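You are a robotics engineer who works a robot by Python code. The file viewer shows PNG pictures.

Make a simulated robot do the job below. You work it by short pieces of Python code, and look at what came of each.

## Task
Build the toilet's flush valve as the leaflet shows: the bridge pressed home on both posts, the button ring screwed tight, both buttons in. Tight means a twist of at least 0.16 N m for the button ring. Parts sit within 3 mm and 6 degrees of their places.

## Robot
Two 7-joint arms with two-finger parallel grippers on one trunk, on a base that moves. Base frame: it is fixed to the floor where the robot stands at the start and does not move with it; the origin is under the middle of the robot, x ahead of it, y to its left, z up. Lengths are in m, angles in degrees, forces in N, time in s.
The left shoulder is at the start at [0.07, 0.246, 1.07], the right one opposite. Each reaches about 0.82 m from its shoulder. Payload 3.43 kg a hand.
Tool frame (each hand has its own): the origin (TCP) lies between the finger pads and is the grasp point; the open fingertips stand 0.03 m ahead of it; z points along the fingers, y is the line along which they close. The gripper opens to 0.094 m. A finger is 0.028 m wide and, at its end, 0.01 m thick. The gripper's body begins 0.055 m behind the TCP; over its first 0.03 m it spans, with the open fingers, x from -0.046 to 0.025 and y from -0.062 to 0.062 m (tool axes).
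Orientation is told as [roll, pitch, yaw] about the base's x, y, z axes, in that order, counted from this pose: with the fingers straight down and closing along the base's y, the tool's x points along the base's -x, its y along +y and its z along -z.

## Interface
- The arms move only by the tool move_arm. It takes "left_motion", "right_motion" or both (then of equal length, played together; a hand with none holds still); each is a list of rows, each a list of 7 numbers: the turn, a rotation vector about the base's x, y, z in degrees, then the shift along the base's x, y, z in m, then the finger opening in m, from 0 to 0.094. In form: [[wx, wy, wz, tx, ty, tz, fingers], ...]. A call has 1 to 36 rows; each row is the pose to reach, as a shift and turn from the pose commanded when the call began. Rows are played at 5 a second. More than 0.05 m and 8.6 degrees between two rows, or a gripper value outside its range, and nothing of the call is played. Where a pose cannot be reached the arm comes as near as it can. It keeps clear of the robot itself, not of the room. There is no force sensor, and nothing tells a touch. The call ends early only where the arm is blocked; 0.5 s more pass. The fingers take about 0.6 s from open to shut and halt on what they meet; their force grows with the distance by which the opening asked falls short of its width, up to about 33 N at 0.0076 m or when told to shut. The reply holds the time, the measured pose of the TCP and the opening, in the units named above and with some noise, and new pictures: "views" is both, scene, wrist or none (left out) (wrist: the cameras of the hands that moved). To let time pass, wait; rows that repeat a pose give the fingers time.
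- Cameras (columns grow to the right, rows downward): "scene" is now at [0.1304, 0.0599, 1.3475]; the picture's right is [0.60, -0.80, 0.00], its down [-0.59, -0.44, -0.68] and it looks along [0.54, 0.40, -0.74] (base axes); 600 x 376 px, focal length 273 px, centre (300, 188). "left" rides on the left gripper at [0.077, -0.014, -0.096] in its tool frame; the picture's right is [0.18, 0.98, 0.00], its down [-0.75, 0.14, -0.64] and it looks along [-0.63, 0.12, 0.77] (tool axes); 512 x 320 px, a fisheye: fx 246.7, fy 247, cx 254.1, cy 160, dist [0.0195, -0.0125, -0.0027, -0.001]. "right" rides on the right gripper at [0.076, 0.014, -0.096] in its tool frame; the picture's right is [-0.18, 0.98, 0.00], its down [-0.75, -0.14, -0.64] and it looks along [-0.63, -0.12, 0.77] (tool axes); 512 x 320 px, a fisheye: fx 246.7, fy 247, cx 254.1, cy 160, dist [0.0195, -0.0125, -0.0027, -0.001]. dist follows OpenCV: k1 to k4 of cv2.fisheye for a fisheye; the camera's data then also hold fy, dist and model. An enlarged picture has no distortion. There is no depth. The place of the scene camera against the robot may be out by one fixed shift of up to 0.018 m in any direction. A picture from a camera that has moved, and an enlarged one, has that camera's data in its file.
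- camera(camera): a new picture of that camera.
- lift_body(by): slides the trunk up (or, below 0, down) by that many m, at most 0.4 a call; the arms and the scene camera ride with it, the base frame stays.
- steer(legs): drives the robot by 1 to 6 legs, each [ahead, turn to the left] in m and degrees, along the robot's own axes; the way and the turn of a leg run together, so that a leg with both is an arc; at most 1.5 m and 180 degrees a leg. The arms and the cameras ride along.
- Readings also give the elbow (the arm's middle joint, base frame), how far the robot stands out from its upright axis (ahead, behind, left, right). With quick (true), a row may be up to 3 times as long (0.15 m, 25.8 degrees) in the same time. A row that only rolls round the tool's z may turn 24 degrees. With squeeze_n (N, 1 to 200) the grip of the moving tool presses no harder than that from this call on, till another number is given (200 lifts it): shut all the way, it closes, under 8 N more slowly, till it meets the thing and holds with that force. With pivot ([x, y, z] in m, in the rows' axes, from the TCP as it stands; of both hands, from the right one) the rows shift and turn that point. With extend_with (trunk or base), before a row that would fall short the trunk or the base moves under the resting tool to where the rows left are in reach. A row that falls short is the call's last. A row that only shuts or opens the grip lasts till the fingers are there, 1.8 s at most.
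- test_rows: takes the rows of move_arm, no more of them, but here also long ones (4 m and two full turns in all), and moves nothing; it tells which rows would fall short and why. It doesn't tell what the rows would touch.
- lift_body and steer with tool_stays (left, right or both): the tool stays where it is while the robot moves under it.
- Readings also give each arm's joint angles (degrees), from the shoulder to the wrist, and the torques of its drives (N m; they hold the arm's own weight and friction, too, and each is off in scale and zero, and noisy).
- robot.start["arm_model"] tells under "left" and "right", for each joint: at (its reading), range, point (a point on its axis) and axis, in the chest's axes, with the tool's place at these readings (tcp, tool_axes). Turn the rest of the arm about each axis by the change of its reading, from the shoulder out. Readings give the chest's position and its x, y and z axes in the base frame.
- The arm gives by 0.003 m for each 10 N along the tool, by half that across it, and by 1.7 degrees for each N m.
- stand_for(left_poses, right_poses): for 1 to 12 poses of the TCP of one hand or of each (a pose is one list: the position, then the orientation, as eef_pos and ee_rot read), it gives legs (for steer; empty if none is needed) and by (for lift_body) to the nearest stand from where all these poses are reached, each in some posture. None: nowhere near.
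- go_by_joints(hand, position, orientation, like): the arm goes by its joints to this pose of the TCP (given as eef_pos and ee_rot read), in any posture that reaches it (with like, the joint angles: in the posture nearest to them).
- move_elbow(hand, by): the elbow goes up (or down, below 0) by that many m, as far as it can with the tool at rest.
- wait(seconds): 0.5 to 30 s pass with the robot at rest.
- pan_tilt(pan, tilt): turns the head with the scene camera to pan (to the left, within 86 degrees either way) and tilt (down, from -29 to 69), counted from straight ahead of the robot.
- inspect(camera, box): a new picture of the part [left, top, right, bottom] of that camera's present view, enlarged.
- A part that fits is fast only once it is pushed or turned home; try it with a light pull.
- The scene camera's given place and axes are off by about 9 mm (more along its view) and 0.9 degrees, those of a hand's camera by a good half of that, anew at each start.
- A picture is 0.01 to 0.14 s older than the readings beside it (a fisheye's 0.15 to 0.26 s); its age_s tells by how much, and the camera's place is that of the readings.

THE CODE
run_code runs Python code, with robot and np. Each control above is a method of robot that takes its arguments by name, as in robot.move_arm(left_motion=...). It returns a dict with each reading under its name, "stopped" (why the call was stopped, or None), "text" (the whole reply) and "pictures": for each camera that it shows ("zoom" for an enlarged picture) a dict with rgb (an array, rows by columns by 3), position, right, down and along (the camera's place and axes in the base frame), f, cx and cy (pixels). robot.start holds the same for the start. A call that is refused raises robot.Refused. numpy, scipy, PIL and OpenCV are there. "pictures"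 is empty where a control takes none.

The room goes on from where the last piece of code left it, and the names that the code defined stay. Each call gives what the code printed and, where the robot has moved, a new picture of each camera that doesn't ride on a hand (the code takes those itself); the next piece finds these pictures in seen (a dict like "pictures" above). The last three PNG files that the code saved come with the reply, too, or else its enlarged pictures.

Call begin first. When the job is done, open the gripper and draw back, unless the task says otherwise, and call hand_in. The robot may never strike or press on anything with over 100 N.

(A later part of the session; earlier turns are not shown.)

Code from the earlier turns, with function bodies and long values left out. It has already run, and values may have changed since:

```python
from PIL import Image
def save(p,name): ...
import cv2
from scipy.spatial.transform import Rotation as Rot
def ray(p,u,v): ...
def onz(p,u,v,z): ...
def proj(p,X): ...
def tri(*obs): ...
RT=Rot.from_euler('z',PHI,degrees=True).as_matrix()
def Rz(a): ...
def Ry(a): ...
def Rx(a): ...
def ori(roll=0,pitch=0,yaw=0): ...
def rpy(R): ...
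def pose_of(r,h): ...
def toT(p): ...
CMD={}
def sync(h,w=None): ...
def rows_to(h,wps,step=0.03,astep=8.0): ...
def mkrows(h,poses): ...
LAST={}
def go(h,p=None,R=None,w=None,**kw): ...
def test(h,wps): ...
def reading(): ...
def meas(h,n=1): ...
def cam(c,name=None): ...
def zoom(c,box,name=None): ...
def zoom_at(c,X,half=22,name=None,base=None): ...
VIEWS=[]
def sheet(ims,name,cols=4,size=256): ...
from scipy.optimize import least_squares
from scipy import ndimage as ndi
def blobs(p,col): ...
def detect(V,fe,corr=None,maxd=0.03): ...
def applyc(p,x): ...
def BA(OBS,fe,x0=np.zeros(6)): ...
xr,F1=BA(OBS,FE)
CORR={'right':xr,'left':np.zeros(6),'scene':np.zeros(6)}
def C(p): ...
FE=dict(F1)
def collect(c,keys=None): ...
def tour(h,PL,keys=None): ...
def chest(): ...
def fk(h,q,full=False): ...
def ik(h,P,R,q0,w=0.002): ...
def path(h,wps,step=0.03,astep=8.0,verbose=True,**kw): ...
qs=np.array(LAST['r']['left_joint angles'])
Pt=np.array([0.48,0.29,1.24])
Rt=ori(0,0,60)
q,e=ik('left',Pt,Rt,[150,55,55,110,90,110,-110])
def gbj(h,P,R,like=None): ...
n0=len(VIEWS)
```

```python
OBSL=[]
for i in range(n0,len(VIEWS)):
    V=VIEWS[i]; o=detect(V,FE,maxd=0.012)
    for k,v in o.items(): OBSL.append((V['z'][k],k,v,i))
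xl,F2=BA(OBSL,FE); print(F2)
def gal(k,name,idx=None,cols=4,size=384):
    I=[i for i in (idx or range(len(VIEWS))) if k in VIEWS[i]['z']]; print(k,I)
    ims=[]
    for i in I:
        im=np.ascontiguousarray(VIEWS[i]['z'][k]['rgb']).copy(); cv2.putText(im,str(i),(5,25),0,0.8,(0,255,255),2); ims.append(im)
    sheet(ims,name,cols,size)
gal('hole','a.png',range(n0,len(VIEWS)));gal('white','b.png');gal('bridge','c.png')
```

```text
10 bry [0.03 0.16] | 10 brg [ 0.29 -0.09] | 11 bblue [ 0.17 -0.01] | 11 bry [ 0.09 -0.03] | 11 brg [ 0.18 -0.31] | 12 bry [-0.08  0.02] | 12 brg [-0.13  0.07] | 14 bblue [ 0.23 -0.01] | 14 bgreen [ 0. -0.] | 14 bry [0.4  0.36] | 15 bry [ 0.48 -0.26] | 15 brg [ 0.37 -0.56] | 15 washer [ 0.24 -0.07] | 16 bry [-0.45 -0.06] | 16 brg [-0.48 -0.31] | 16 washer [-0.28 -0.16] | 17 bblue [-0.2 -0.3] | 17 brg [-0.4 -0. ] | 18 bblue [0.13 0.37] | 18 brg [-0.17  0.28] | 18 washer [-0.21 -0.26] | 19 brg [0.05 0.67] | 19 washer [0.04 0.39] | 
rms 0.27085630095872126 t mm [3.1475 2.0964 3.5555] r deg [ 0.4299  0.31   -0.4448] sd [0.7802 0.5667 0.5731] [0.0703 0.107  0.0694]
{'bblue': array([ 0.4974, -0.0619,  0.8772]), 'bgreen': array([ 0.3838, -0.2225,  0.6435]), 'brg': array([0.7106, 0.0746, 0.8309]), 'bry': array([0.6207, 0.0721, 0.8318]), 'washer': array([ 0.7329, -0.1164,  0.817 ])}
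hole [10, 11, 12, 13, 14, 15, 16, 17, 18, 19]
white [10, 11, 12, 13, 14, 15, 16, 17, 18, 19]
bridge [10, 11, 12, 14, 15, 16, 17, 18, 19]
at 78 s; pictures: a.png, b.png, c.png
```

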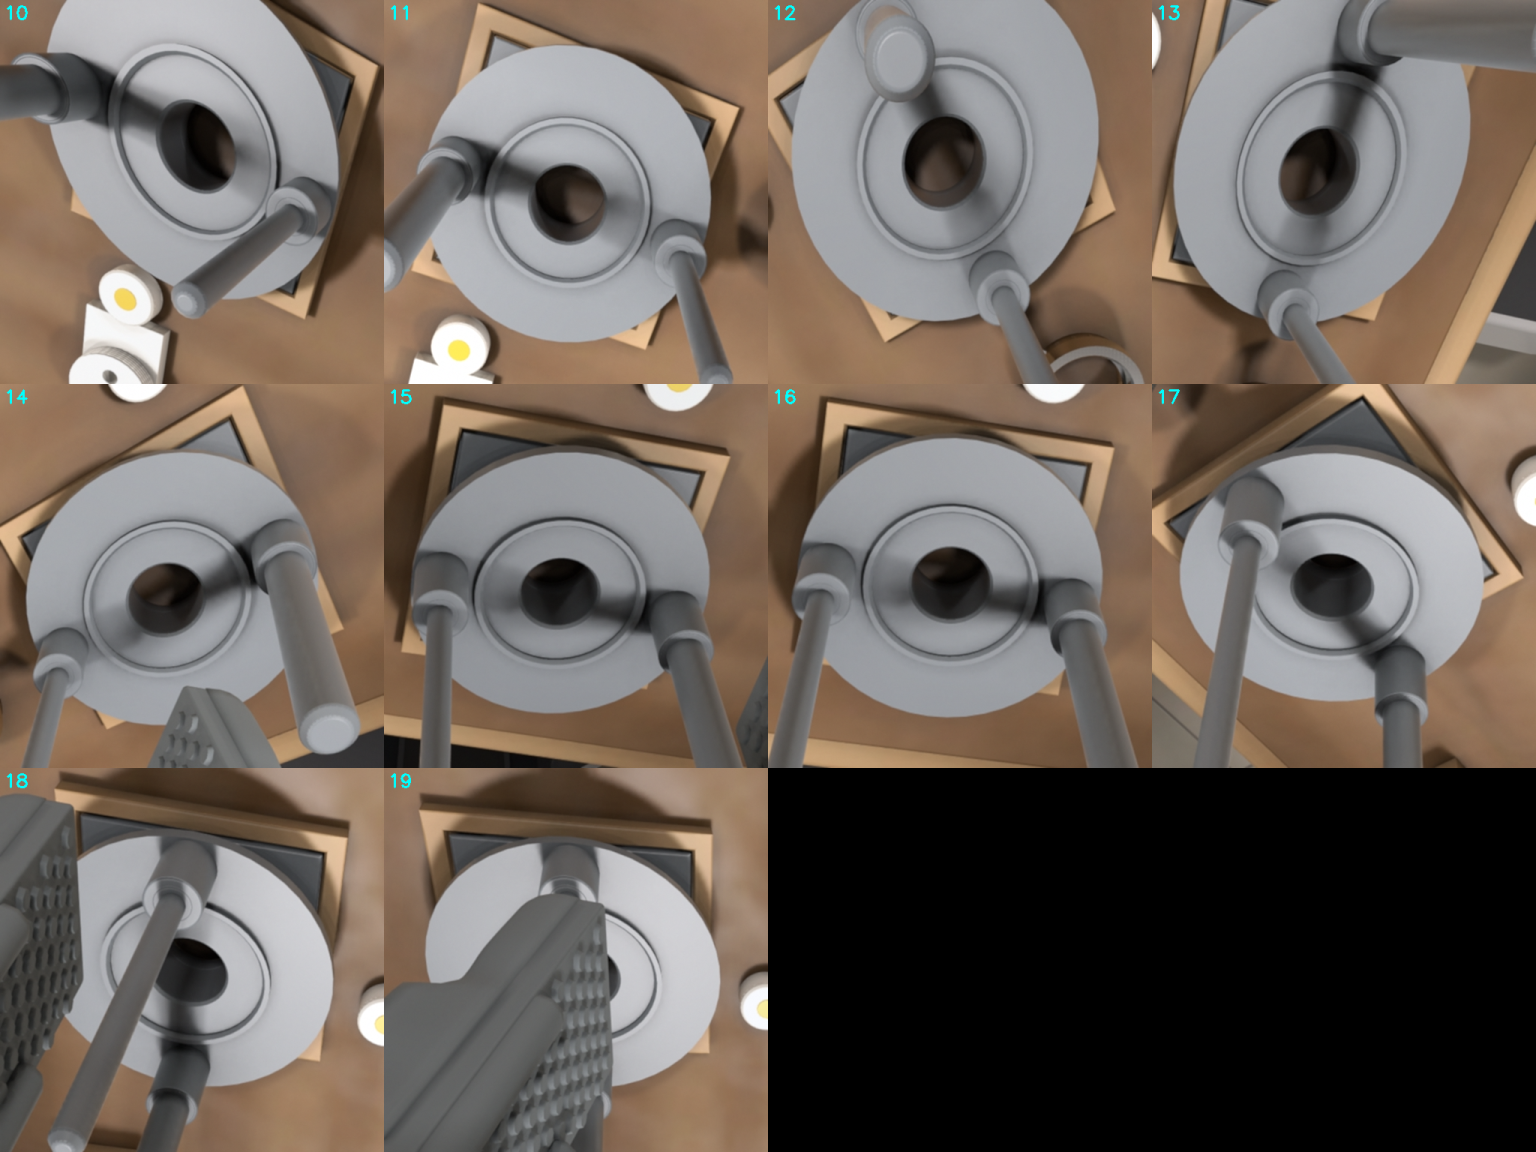

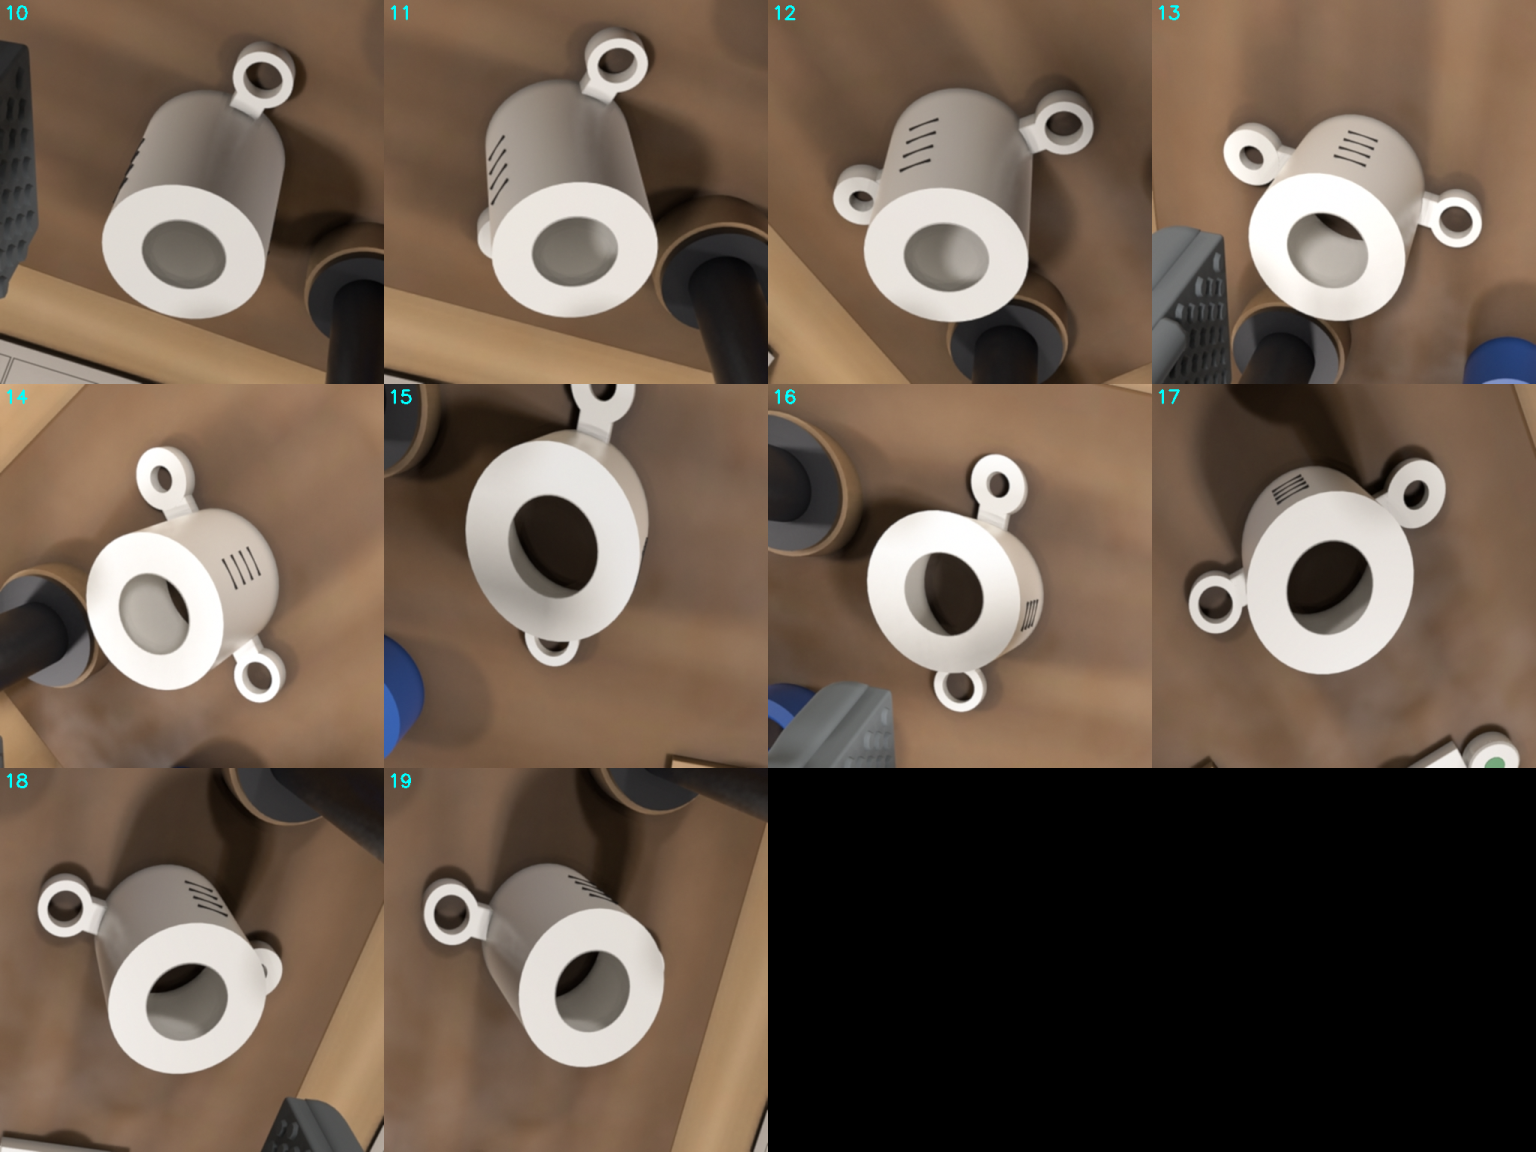

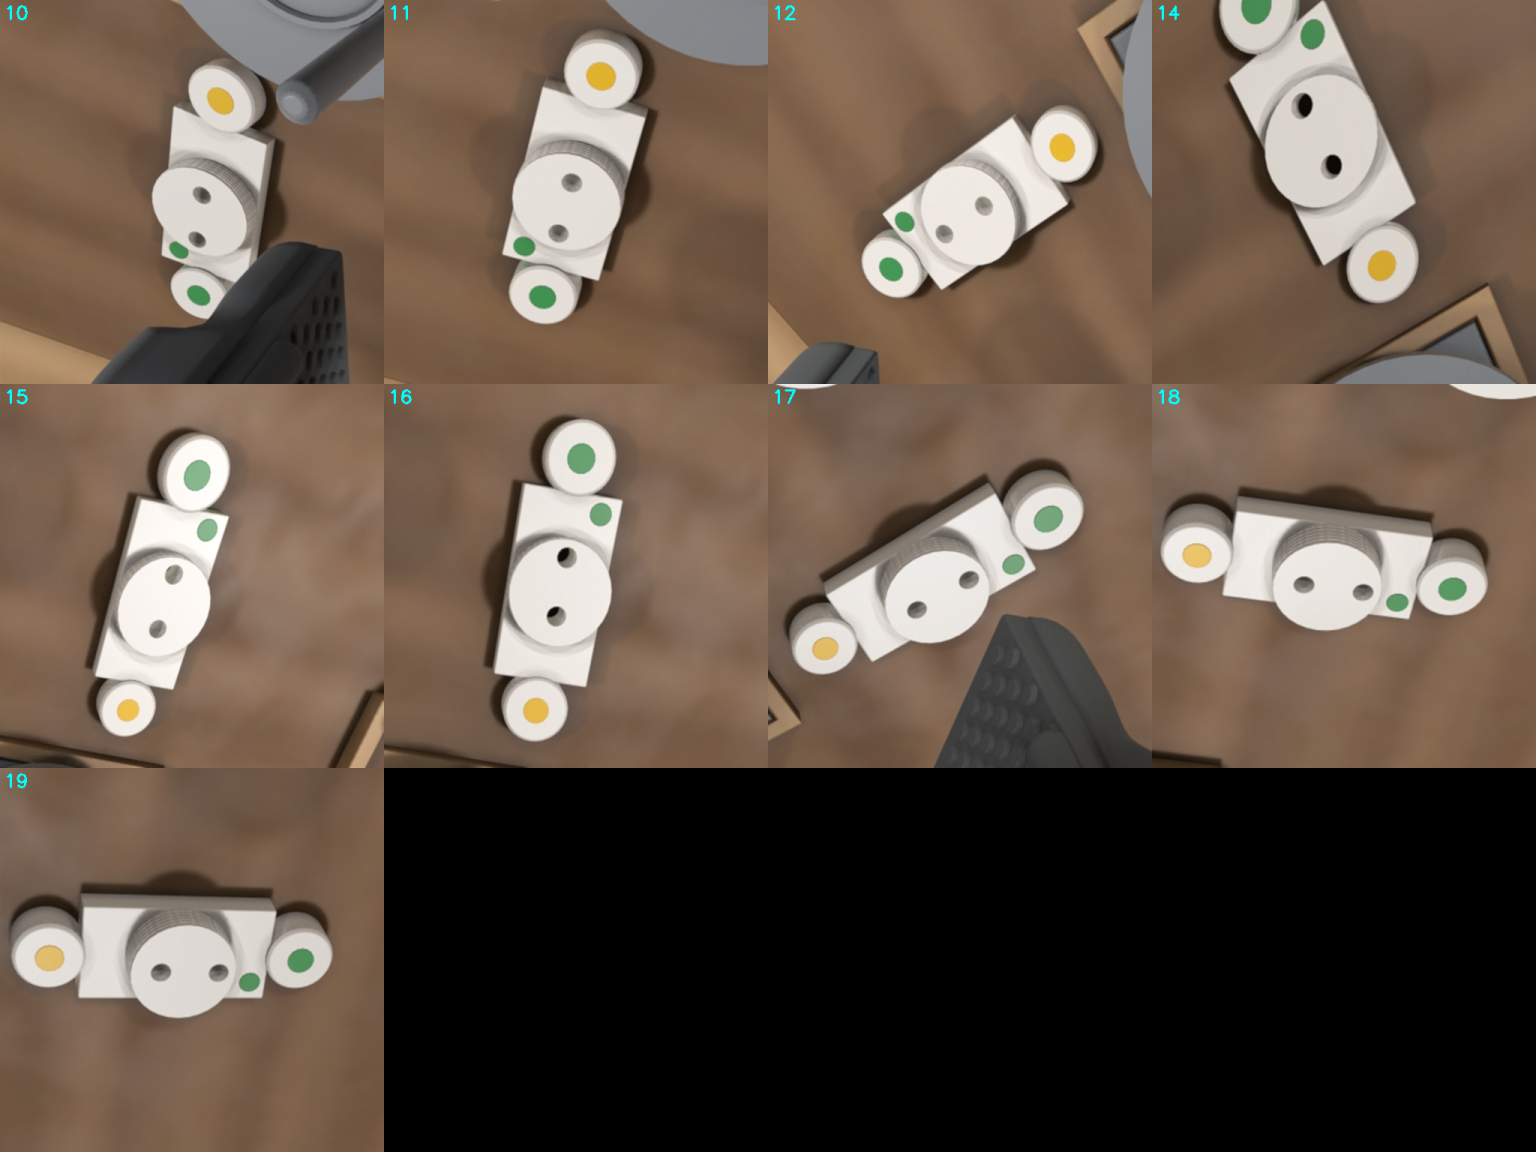

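```python
CORR['left']=xl
import pickle
def circ(c,r,n=72,N=None):
    a=np.linspace(0,2*np.pi,n,endpoint=False)
    if N is None: e1,e2=np.array([1.,0,0]),np.array([0,1.,0])
    else:
        N=np.array(N,float)/np.linalg.norm(N); e1=np.cross([0,1.,0],N); e1/=np.linalg.norm(e1); e2=np.cross(N,e1)
    return np.array(c)+r*(np.cos(a)[:,None]*e1+np.sin(a)[:,None]*e2)
def imf(p):
    if 'imf' not in p: p['imf']=cv2.GaussianBlur(np.ascontiguousarray(p['rgb']).astype(np.float32),(0,0),0.8)
    return p['imf']
def edges(p,uv,nrm,rng,thr=3.0):
    im=imf(p); s=np.arange(-rng,rng+0.01,0.5); H,W=im.shape[:2]
    xs=(uv[:,0:1]+nrm[:,0:1]*s).astype(np.float32); ys=(uv[:,1:2]+nrm[:,1:2]*s).astype(np.float32)
    ok=(xs.min(1)>1)&(xs.max(1)<W-2)&(ys.min(1)>1)&(ys.max(1)<H-2)
    pr=cv2.remap(im,xs,ys,cv2.INTER_LINEAR); g=np.linalg.norm(np.gradient(pr,axis=1),axis=2)*2
    gw=g*np.exp(-0.5*(s/(rng*0.8))**2); j=np.clip(gw.argmax(1),1,len(s)-2); I=np.arange(len(j))
    a,b,c=g[I,j-1],g[I,j],g[I,j+1]; d=np.clip(0.5*(a-c)/np.minimum(a-2*b+c,-1e-6),-1,1)
    off=s[j]+0.5*d; ok&=(b>thr)&(j>1)&(j<len(s)-2)
    return uv+nrm*off[:,None],ok
def normals(uv):
    t=np.roll(uv,-1,0)-np.roll(uv,1,0); t/=np.linalg.norm(t,axis=1)[:,None]+1e-9; return np.stack([t[:,1],-t[:,0]],1)
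def fitcirc(ps,c,r,rngs=(2.0,1.2,0.7,0.5),free=(1,1,1,1),mask=None,N=None,quiet=False):
    x=np.r_[c,r].astype(float); fr=np.array(free,bool)
    for rg in rngs:
        D=[]
        for p in ps:
            X=circ(x[:3],x[3],N=N); uv=proj(p,X); n=normals(uv); sc=p['f']/((x[:3]-p['position'])@p['along'])/1000
            e,ok=edges(p,uv,n,max(2.0,round(rg*sc)))
            if mask is not None: ok&=mask(p,X,x)
            D.append((p,e,n,ok,sc))
        def res(y):
            xx=x.copy(); xx[fr]=y; X=circ(xx[:3],xx[3],N=N)
            return np.concatenate([(((proj(p,X)-e)*n).sum(1)/sc)[ok] for p,e,n,ok,sc in D])
        s=least_squares(res,x[fr],loss='cauchy',f_scale=max(0.15,rg/4),x_scale=0.001); x[fr]=s.x
    if not quiet: print('c',x[:3],'dia mm %.2f'%(x[3]*2000),'n',len(s.fun),'med %.2f'%np.median(np.abs(s.fun)))
    return x
def overlay(p,curves,name=None,scale=1):
    im=np.ascontiguousarray(p['rgb']).astype(np.uint8).copy()
    if scale!=1: im=cv2.resize(im,None,fx=scale,fy=scale,interpolation=cv2.INTER_CUBIC)
    cols=[(0,255,255),(255,0,255),(0,255,0),(255,60,60),(255,255,0)]
    for i,X in enumerate(curves):
        for u,v in (proj(p,X)+0.5)*scale-0.5:
            if abs(u)<5000 and abs(v)<5000: cv2.circle(im,(int(round(u*16)),int(round(v*16))),12,cols[i%5],-1,cv2.LINE_AA,4)
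    if name: Image.fromarray(im).save(name)
    return im
def Z(k,idx): return [C(VIEWS[i]['z'][k]) for i in idx if k in VIEWS[i]['z']]
def P_(i,k): return C(VIEWS[i]['z'][k])
s=512/384
def tr(k,*o): return tri(*[(P_(i,k),(u%384)*s,(v%384)*s) for i,u,v in o])
print('white top',tr('white',(10,184,254),(11,575,251),(12,946,257),(13,1327,250),(14,154,613),(17,1329,588),(18,187,1001),(19,592,991)))
print('near ear',tr('white',(10,263,76),(11,616,62),(12,1063,124),(13,1456,219),(14,259,677),(17,1214,602),(18,65,908),(19,451,913)))
print('far ear',tr('white',(13,1250,155),(14,162,479),(16,997,485),(17,1415,493)))
print('boss',tr('bridge',(11,567,203),(12,968,216),(14,1321,137),(15,163,609),(16,559,594),(17,936,597),(18,1326,586),(19,182,971)))
print('hole y',tr('bridge',(10,201,195),(11,571,182),(12,983,206),(14,1332,165),(15,157,629),(16,556,616),(17,917,609),(18,1303,584),(19,160,972)))
print('hole g',tr('bridge',(10,196,239),(11,557,233),(12,944,234),(14,1301,104),(15,173,574),(16,567,557),(17,968,580),(18,1363,592),(19,218,972)))
print('base hole',tr('hole',(10,198,146),(11,567,203),(12,944,162),(13,1319,171),(14,166,599),(15,560,593),(16,951,585),(17,1332,586)))
print('seat rim',tr('hole',(10,193,141),(11,567,200),(12,944,159),(13,1321,167),(14,168,597),(15,560,592),(16,951,583),(17,1332,585)))
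gal('posts','a.png');gal('tubefoot','b.png');gal('ring','c.png')
```

```text
white top (array([0.6829, 0.2066, 0.8901]), [0.0007, 0.0004, 0.0, 0.001, 0.0004, 0.0005, 0.0004, 0.0009])
near ear (array([0.6379, 0.2119, 0.8244]), [0.0007, 0.0003, 0.0003, 0.0009, 0.0007, 0.0006, 0.0003, 0.0005])
far ear (array([0.7273, 0.2005, 0.8267]), [0.0017, 0.0004, 0.0011, 0.0006])
boss (array([0.6657, 0.0733, 0.8388]), [0.0007, 0.0001, 0.0018, 0.0013, 0.0006, 0.0003, 0.0003, 0.0009])
hole y (array([0.6577, 0.073 , 0.8394]), [0.0006, 0.0004, 0.0003, 0.0006, 0.001, 0.0005, 0.0005, 0.0004, 0.0009])
hole g (array([0.6783, 0.0737, 0.8395]), [0.0007, 0.0006, 0.0001, 0.0009, 0.001, 0.0006, 0.0003, 0.0003, 0.001])
base hole (array([0.5405, 0.096 , 0.8506]), [0.0005, 0.0001, 0.0003, 0.001, 0.0006, 0.0007, 0.0007, 0.0003])
seat rim (array([0.54  , 0.0952, 0.8489]), [0.0016, 0.0005, 0.0005, 0.0013, 0.0009, 0.001, 0.0003, 0.0004])
posts [10, 11, 12, 13, 14, 15, 16, 17, 18, 19]
tubefoot [10, 11, 12, 13, 14, 16, 18]
ring [10, 11, 12, 13, 14, 15, 16, 17, 18, 19]
at 78 s; pictures: a.png, b.png, c.png
```

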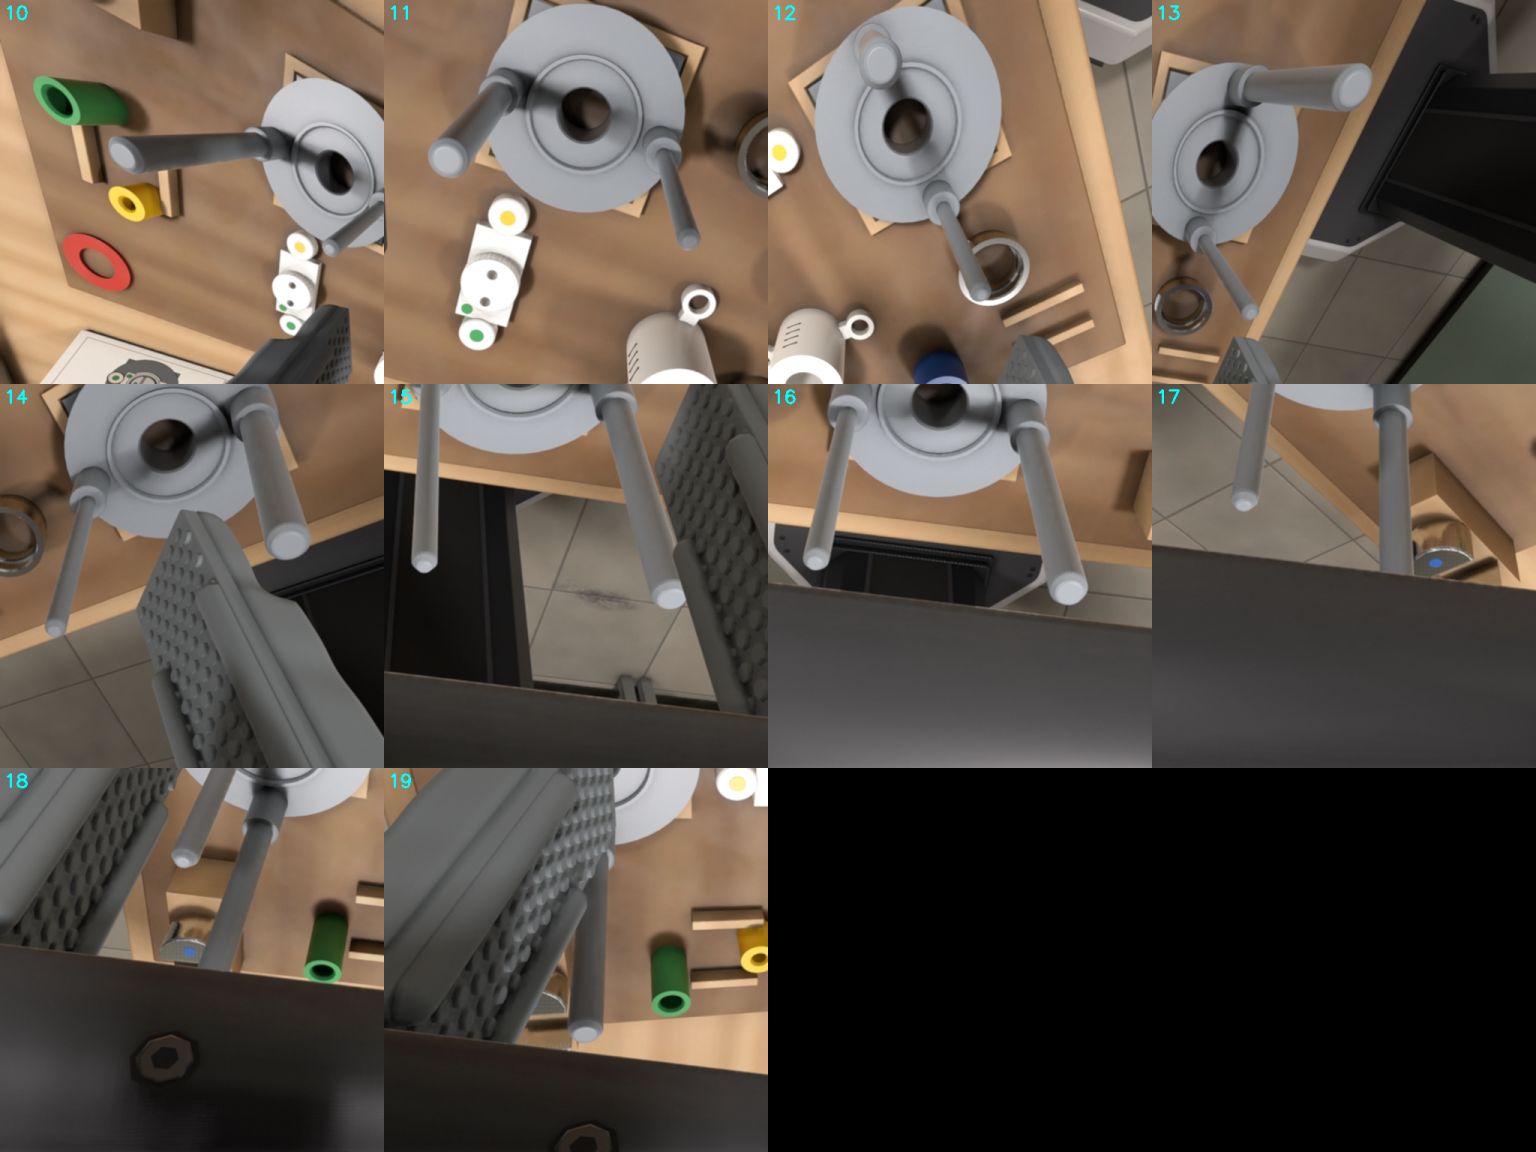

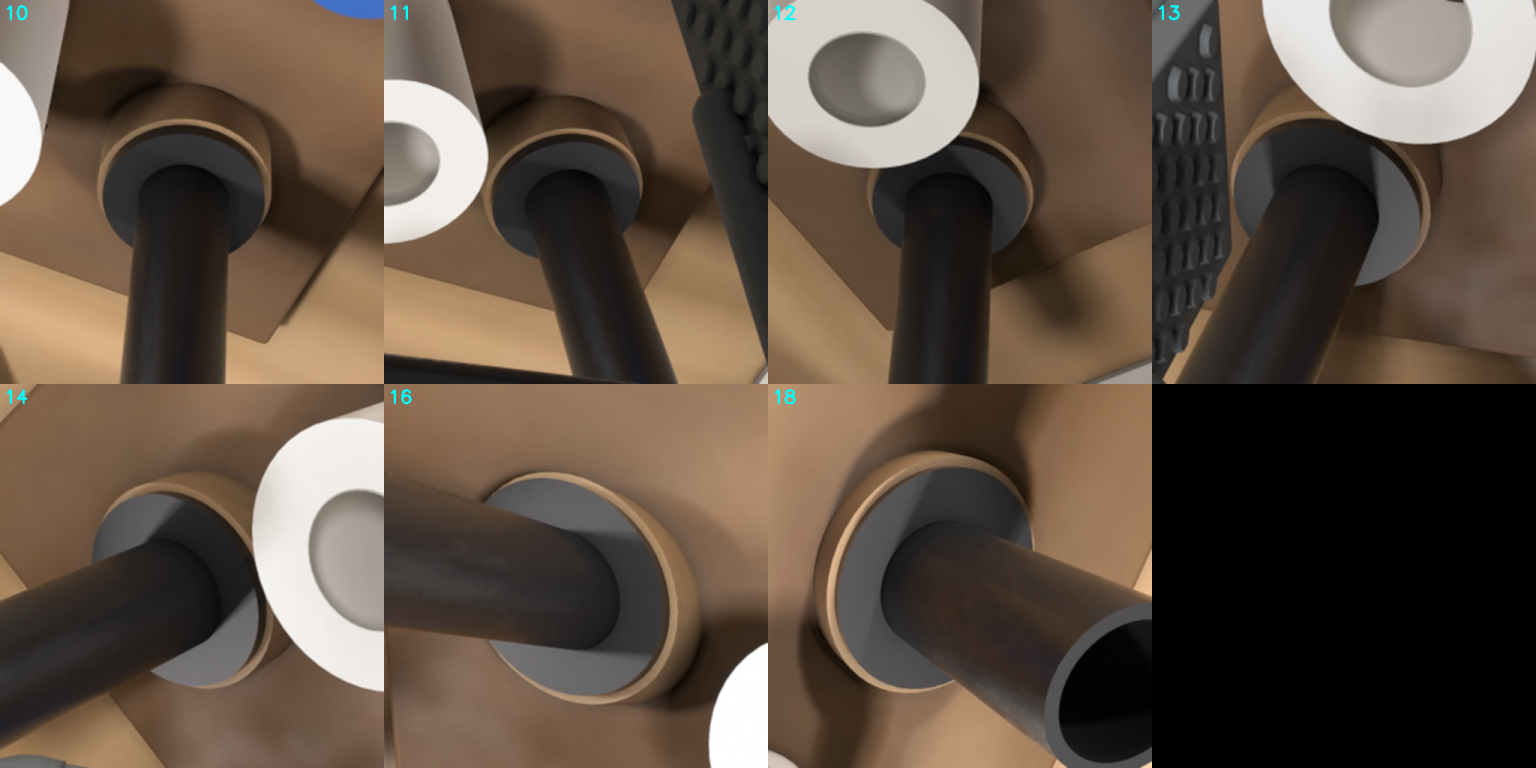

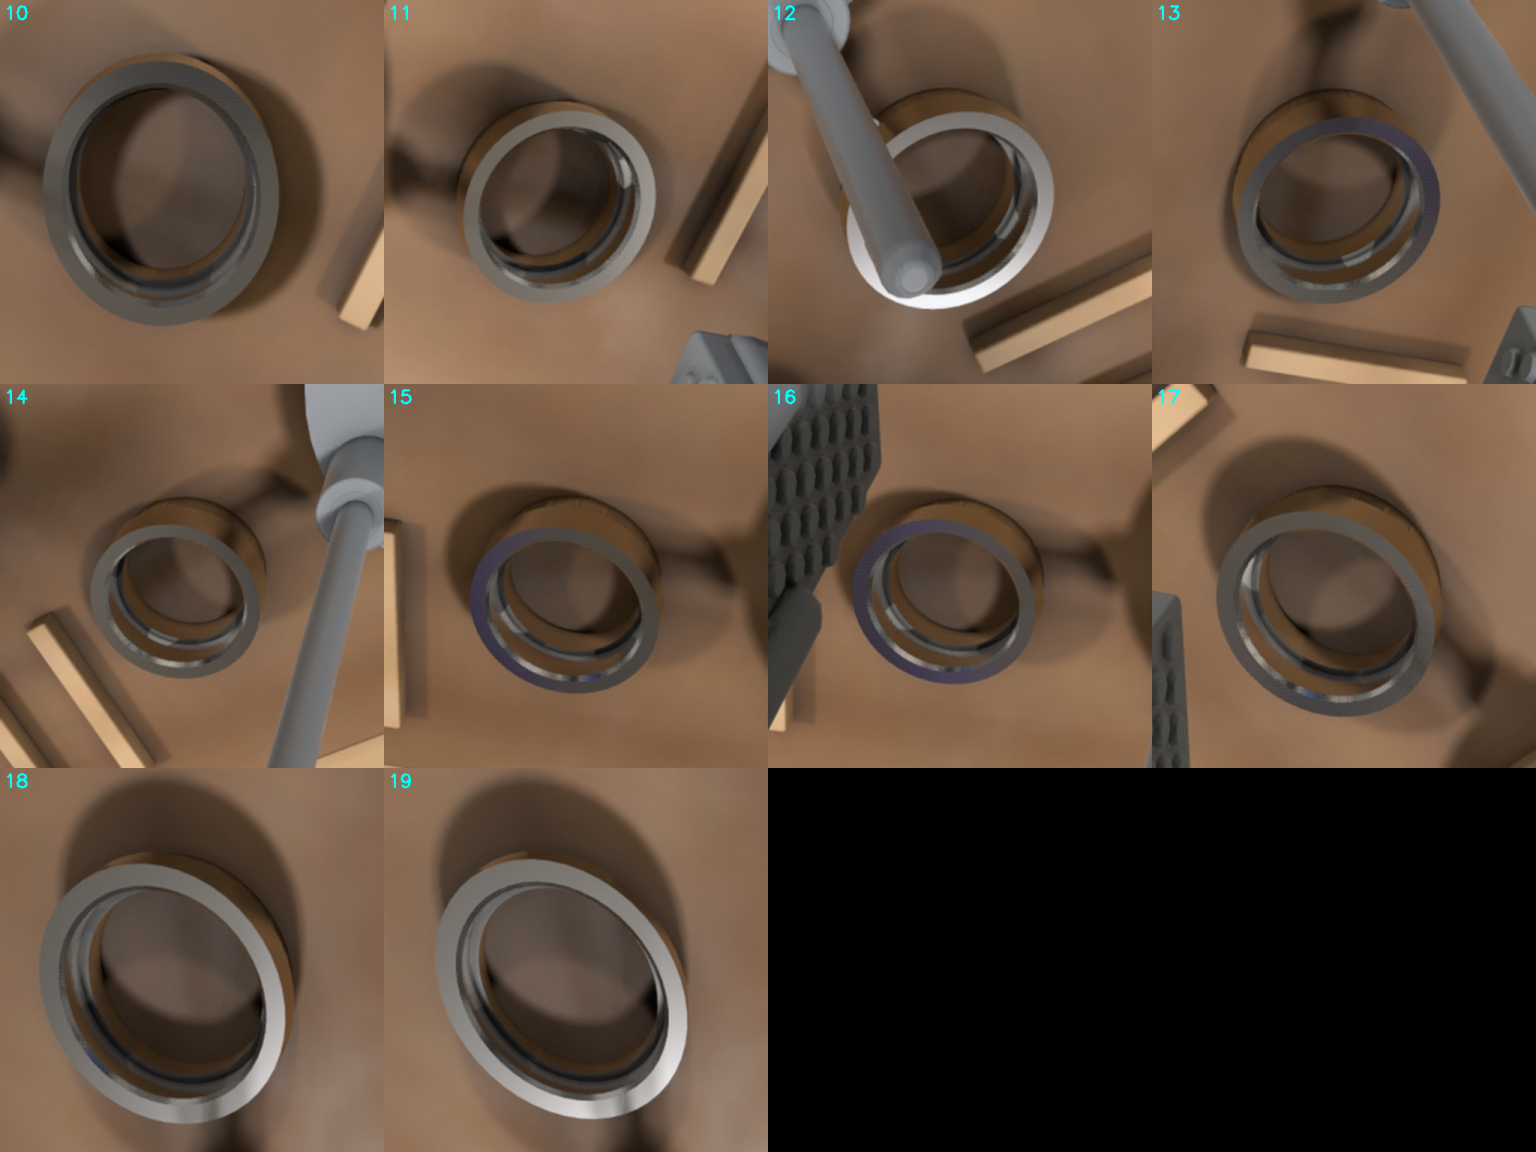

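```python
def hough(ps,cxy,rr,zz,n=48,cap=12):
    S=np.zeros((len(zz),len(rr)));Wt=np.zeros_like(S)
    a=np.linspace(0,2*np.pi,n,endpoint=False)
    Zg,Rg,Ag=np.meshgrid(zz,rr,a,indexing='ij')
    X=np.stack([cxy[0]+Rg*np.cos(Ag),cxy[1]+Rg*np.sin(Ag),Zg],-1)
    for p in ps:
        im=imf(p); gx=cv2.Sobel(im,-1,1,0)/8; gy=cv2.Sobel(im,-1,0,1)/8
        uv=proj(p,X.reshape(-1,3)).reshape(len(zz),len(rr),n,2)
        t=np.roll(uv,-1,2)-np.roll(uv,1,2); t/=np.linalg.norm(t,axis=3,keepdims=True)+1e-9
        U=uv.reshape(len(zz),-1,2).astype(np.float32)
        GX=cv2.remap(gx,U[...,0],U[...,1],cv2.INTER_LINEAR).reshape(len(zz),len(rr),n,3);GY=cv2.remap(gy,U[...,0],U[...,1],cv2.INTER_LINEAR).reshape(len(zz),len(rr),n,3)
        gn=np.linalg.norm(GX*t[...,1:2]-GY*t[...,0:1],axis=3); gt=np.linalg.norm(GX*t[...,0:1]+GY*t[...,1:2],axis=3)
        H,W=im.shape[:2]; ok=(uv[...,0]>0)&(uv[...,0]<W-1)&(uv[...,1]>0)&(uv[...,1]<H-1)
        S+=(np.clip(gn-2*gt,0,cap)*ok).sum(2); Wt+=ok.sum(2)
    return S/np.maximum(Wt,n)
def hplot(items,name,k=5):
    tiles=[]
    for label,ps,cxy,rmax,z0,z1 in items:
        rr=np.arange(0.002,rmax,0.00025); zz=np.arange(z0,z1,0.0005); S=hough(ps,cxy,rr,zz)
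        Sm=ndi.gaussian_filter(S,0.7); pk=(Sm==ndi.maximum_filter(Sm,(9,5)))
        I=sorted(zip(*np.nonzero(pk)),key=lambda ij:-Sm[ij])[:k]
        print(label,[('d%.1f z%.4f s%.1f'%(rr[j]*2000,zz[i],Sm[i,j])) for i,j in I])
        im=cv2.applyColorMap((255*(S/S.max())**0.7).astype(np.uint8)[::-1],cv2.COLORMAP_INFERNO)[...,::-1]
        im=cv2.resize(im,None,fx=2,fy=4,interpolation=cv2.INTER_NEAREST); im=np.ascontiguousarray(im); cv2.putText(im,label,(2,14),0,0.5,(0,255,255),1); tiles.append(im)
    H=max(t.shape[0] for t in tiles); Image.fromarray(np.concatenate([np.pad(t,((0,H-t.shape[0]),(0,6),(0,0))) for t in tiles],1)).save(name)
LV=range(10,20); RV=range(0,10)
print('thick',tr('posts',(10,123,154),(11,446,158),(12,878,65),(13,1352,86),(14,289,543),(15,669,597),(16,1069,591),(19,586,1033)))
print('thin',tr('posts',(10,330,249),(11,689,241),(12,981,294),(13,1250,313),(14,55,629),(15,424,565),(16,815,561),(17,1244,502),(18,183,860)))
print('ring',tr('ring',(10,161,193),(11,560,207),(12,950,210),(13,1338,210),(14,175,601),(15,565,610),(16,944,601),(17,1327,614),(18,163,993),(19,562,989)))
hplot([('base',Z('hole',LV),(0.5405,0.096),0.06,0.80,0.88),('white',Z('white',LV),(0.6829,0.2066),0.03,0.80,0.90),('ring',Z('ring',LV),(0.5265,0.219),0.03,0.80,0.85),('tubefoot',Z('tubefoot',LV),(0.7105,0.286),0.03,0.80,0.86),('bridge',Z('bridge',LV),(0.6657,0.0733),0.025,0.80,0.86)],'a.png',8)
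gal('blue','b.png');gal('tubetop','c.png')
```

```text
thick (array([0.541 , 0.0511, 0.9995]), [0.001, 0.0004, 0.001, 0.0016, 0.0005, 0.0018, 0.0006, 0.0007])
thin (array([0.5404, 0.1414, 0.9998]), [0.0007, 0.0001, 0.0003, 0.0009, 0.0006, 0.001, 0.0003, 0.0001, 0.0005])
ring (array([0.5247, 0.2148, 0.8389]), [0.0014, 0.0005, 0.0002, 0.0007, 0.0006, 0.0008, 0.0005, 0.0005, 0.0006, 0.0011])
base ['d29.5 z0.8500 s8.4', 'd59.5 z0.8545 s7.1', 'd112.5 z0.8510 s7.1', 'd62.5 z0.8485 s7.0', 'd58.0 z0.8510 s6.9', 'd47.5 z0.8640 s2.2', 'd50.0 z0.8365 s2.2', 'd48.5 z0.8350 s2.2']
white ['d30.0 z0.8910 s10.0', 'd58.5 z0.8910 s9.0', 'd56.5 z0.8145 s5.2', 'd58.5 z0.8410 s2.4', 'd16.5 z0.8575 s2.3', 'd59.5 z0.8720 s2.2', 'd59.5 z0.8450 s2.2', 'd59.5 z0.8620 s2.2']
ring ['d49.0 z0.8370 s2.7', 'd43.5 z0.8415 s2.6', 'd47.5 z0.8330 s2.6', 'd45.5 z0.8305 s2.5', 'd51.5 z0.8230 s2.4', 'd53.5 z0.8255 s2.3', 'd42.0 z0.8355 s2.2', 'd49.5 z0.8205 s2.2']
tubefoot ['d56.5 z0.8410 s3.2', 'd54.0 z0.8435 s3.0', 'd50.0 z0.8380 s2.9', 'd47.0 z0.8390 s2.6', 'd58.5 z0.8195 s1.4', 'd15.5 z0.8120 s1.3', 'd32.5 z0.8260 s1.2', 'd32.0 z0.8445 s1.2']
bridge ['d37.0 z0.8395 s9.9', 'd44.0 z0.8335 s4.3', 'd41.0 z0.8315 s4.3', 'd41.5 z0.8285 s4.2', 'd28.0 z0.8310 s1.6', 'd41.0 z0.8575 s1.5', 'd47.0 z0.8105 s1.5', 'd20.5 z0.8510 s1.4']
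blue [10, 11, 12, 13, 14, 15, 16, 17, 18]
tubetop [10, 11, 12, 13, 14, 15, 16, 18, 19]
at 78 s; pictures: a.png, b.png, c.png
```

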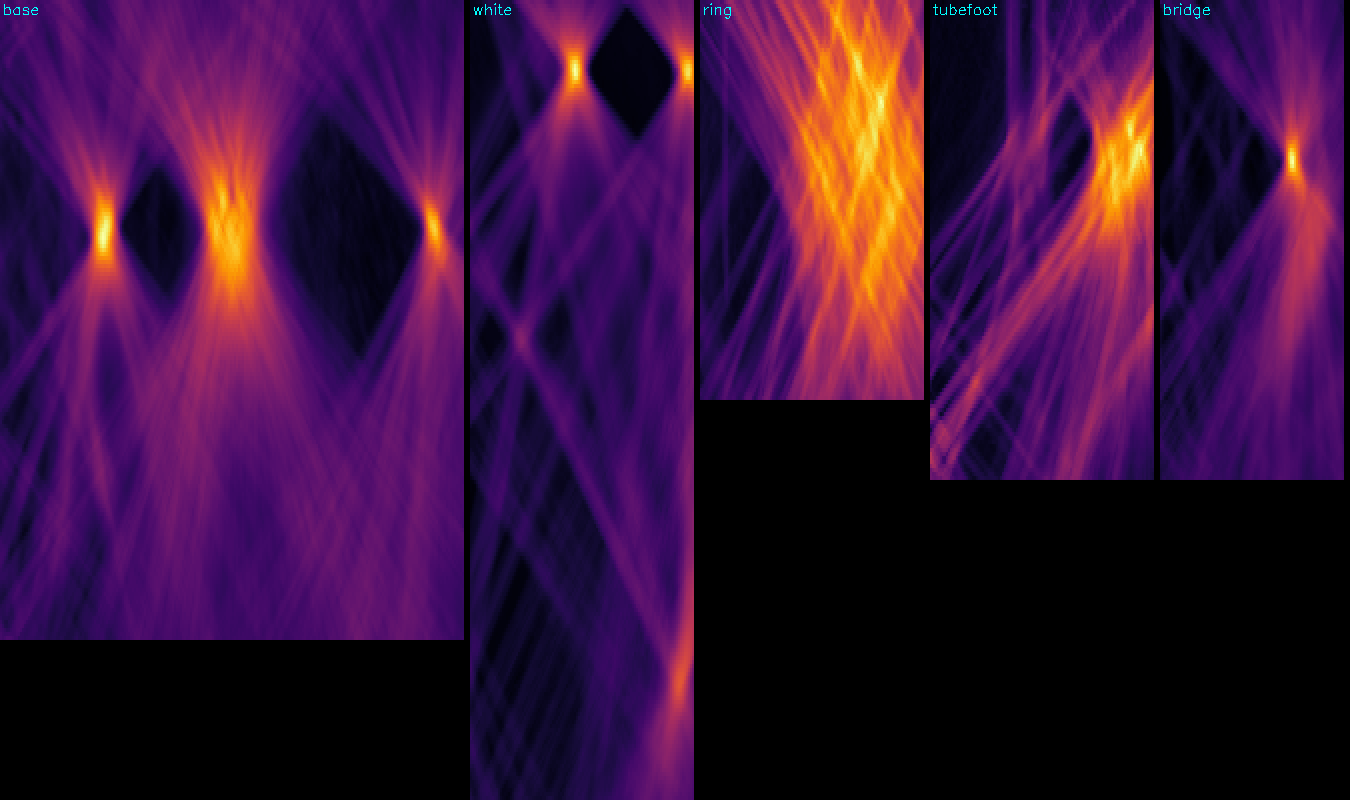

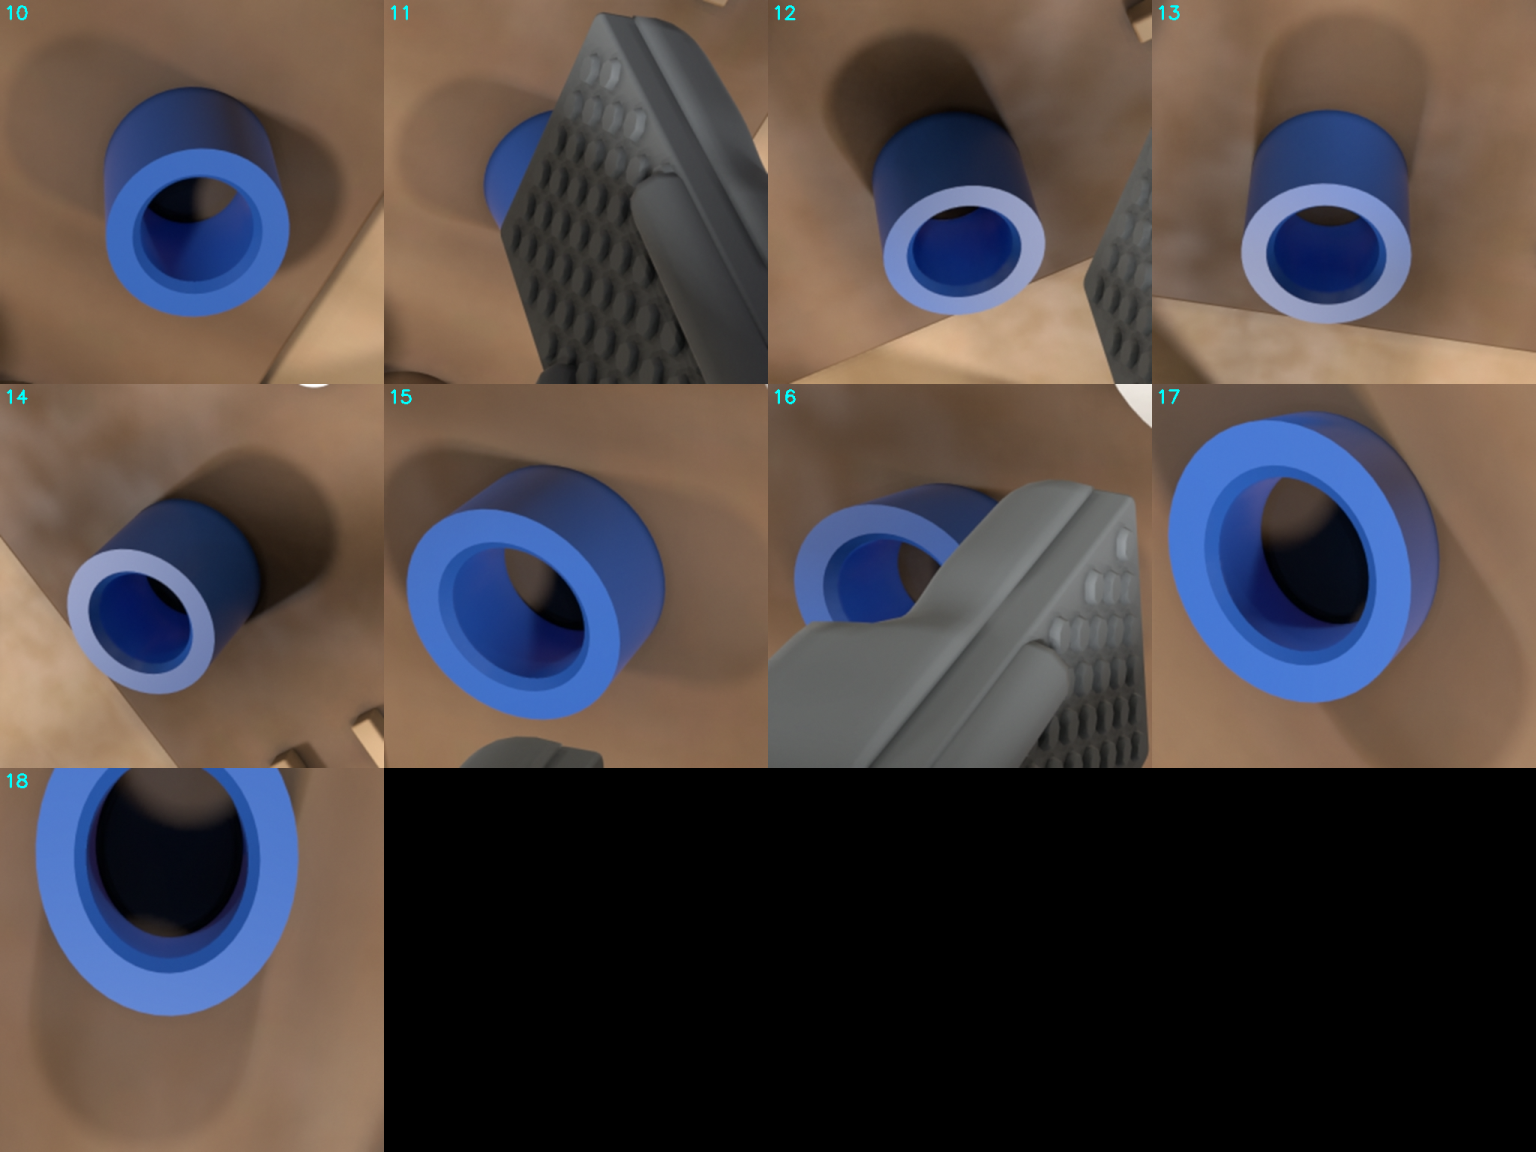

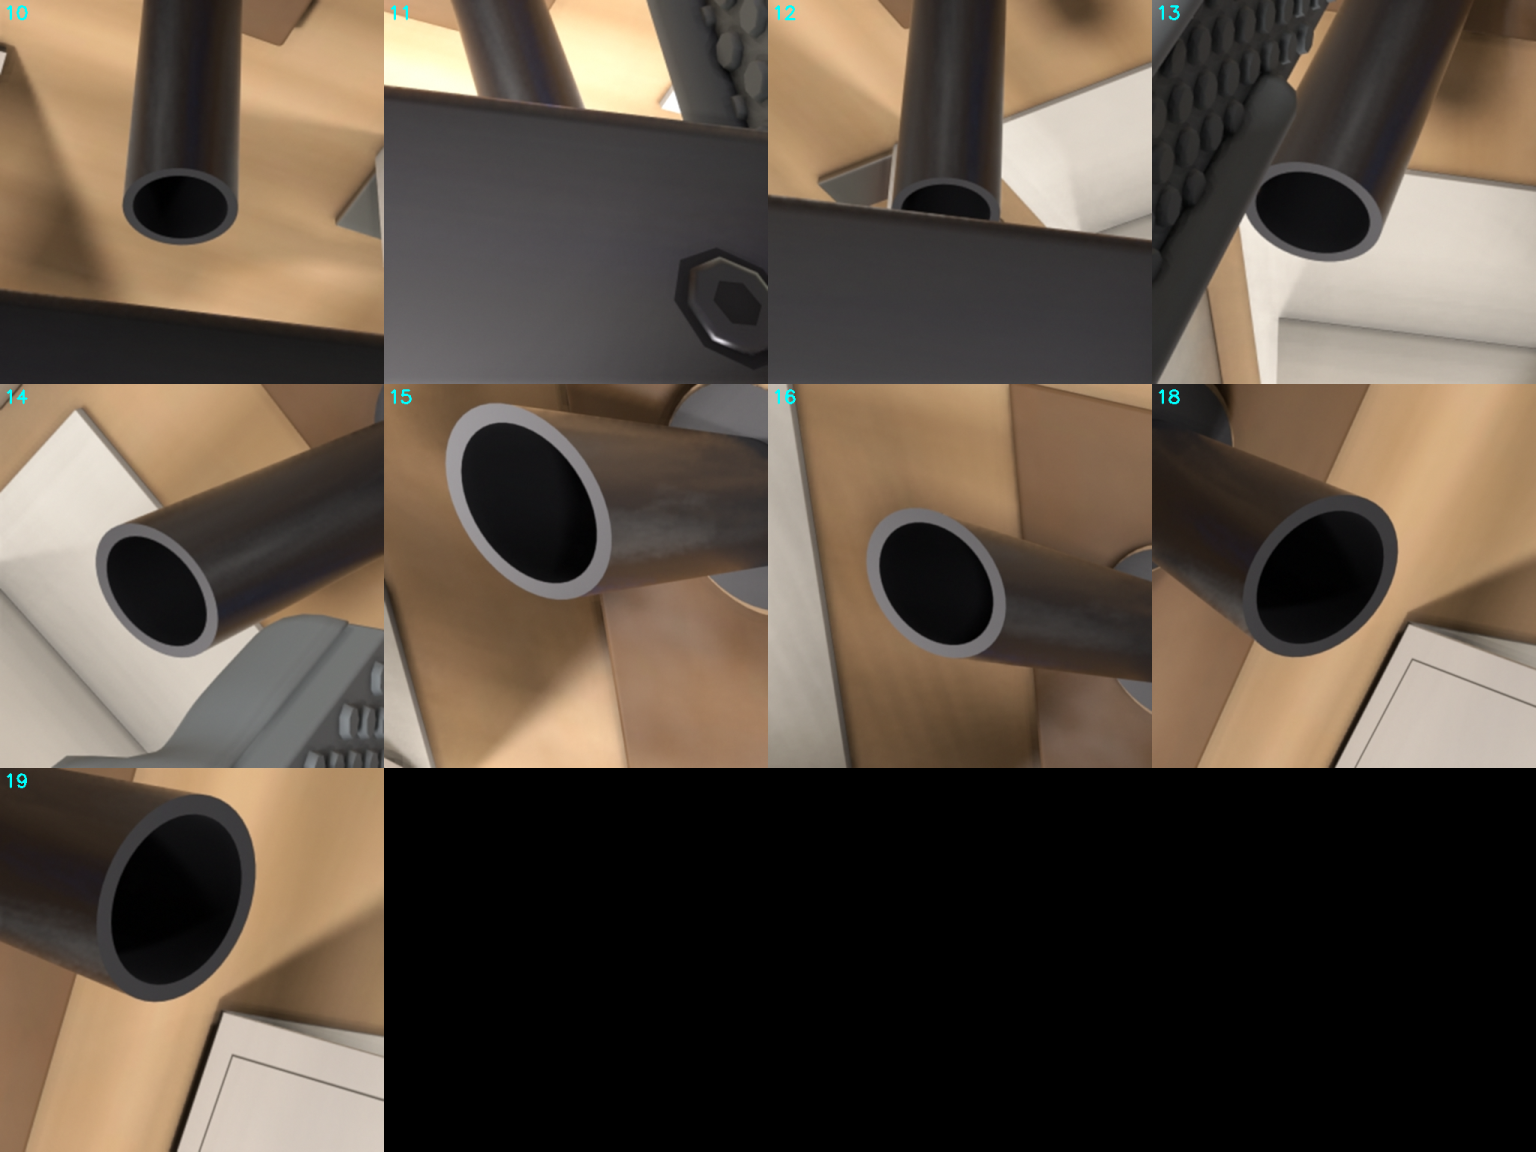

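```python
bt,e=tr('blue',(10,197,233),(12,964,250),(13,1326,253),(14,141,621),(15,513,614),(17,1289,561));print('blue',bt,e)
tt,e=tr('tubetop',(10,180,206),(13,1313,212),(14,157,590),(15,528,501),(16,936,583),(18,1320,576),(19,176,898));print('tube',tt,e)
hplot([('blue',Z('blue',LV),bt[:2],0.03,0.80,0.87),('ring',Z('ring',LV),(0.5247,0.2148),0.03,0.80,0.85),('tubefoot',Z('tubefoot',LV),tt[:2],0.03,0.80,0.86),('tubetop',Z('tubetop',LV),tt[:2],0.02,0.95,0.98),
 ('thick',Z('posts',LV),(0.541,0.0511),0.012,0.98,1.01),('thin',Z('posts',LV),(0.5404,0.1414),0.012,0.98,1.01),('thickf',Z('hole',LV),(0.541,0.0511),0.014,0.84,0.90),('thinf',Z('hole',LV),(0.5404,0.1414),0.014,0.84,0.90),
 ('near ear',Z('white',LV),(0.6379,0.2119),0.014,0.80,0.84),('far ear',Z('white',LV),(0.7273,0.2005),0.014,0.80,0.84),('bry',Z('bridge',LV),(0.6207,0.0721),0.014,0.80,0.85),('washer',Z('washer',RV),F1['washer'][:2],0.033,0.80,0.83)],'a.png',4)
x=fitcirc(Z('washer',RV),F1['washer'],0.027)
x=fitcirc(Z('washer',LV),F2['washer'],0.027)
```

```text
blue [0.6001 0.2934 0.8559] [0.001, 0.0001, 0.0006, 0.0003, 0.0007, 0.0005]
tube [0.7092 0.2885 0.9633] [0.0008, 0.0014, 0.0006, 0.0006, 0.0006, 0.0005, 0.001]
blue ['d47.0 z0.8570 s5.7', 'd33.0 z0.8575 s5.4', 'd29.5 z0.8540 s4.4', 'd39.0 z0.8630 s2.6']
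ring ['d42.5 z0.8390 s5.0', 'd52.0 z0.8410 s4.4', 'd39.0 z0.8340 s4.3', 'd49.5 z0.8200 s3.4']
tubefoot ['d52.0 z0.8390 s5.9', 'd29.0 z0.8425 s2.2', 'd53.0 z0.8165 s1.7', 'd40.0 z0.8280 s1.6']
tubetop ['d25.5 z0.9650 s4.3', 'd22.5 z0.9635 s3.8', 'd27.5 z0.9635 s3.3', 'd15.0 z0.9600 s1.1']
thick ['d10.0 z1.0010 s5.4', 'd13.5 z0.9985 s4.6', 'd13.5 z0.9800 s1.5', 'd13.0 z0.9865 s1.4']
thin ['d5.5 z1.0010 s5.8', 'd8.5 z0.9985 s5.6', 'd9.0 z0.9860 s1.7', 'd9.0 z0.9910 s1.5']
thickf ['d19.5 z0.8790 s4.3', 'd20.0 z0.8525 s2.9', 'd14.0 z0.8805 s2.8', 'd26.0 z0.8590 s1.3']
thinf ['d19.5 z0.8795 s5.7', 'd20.5 z0.8530 s4.0', 'd9.5 z0.8805 s3.4', 'd15.5 z0.8870 s1.9']
near ear ['d15.0 z0.8275 s10.5', 'd23.5 z0.8275 s8.9', 'd20.5 z0.8145 s6.1', 'd23.5 z0.8190 s5.8']
far ear ['d10.0 z0.8275 s6.1', 'd23.0 z0.8280 s5.9', 'd18.5 z0.8130 s2.2', 'd14.5 z0.8095 s2.1']
bry ['d10.0 z0.8305 s11.1', 'd23.5 z0.8300 s11.0', 'd25.5 z0.8195 s5.3', 'd16.5 z0.8360 s1.8']
washer ['d56.5 z0.8215 s7.2', 'd29.5 z0.8220 s6.8', 'd27.0 z0.8195 s6.7', 'd44.0 z0.8085 s3.6']
c [ 0.7303 -0.1136  0.8245] dia mm 55.22 n 335 med 0.19
c [ 0.7321 -0.1142  0.8219] dia mm 55.96 n 327 med 0.12
at 78 s; pictures: a.png
```

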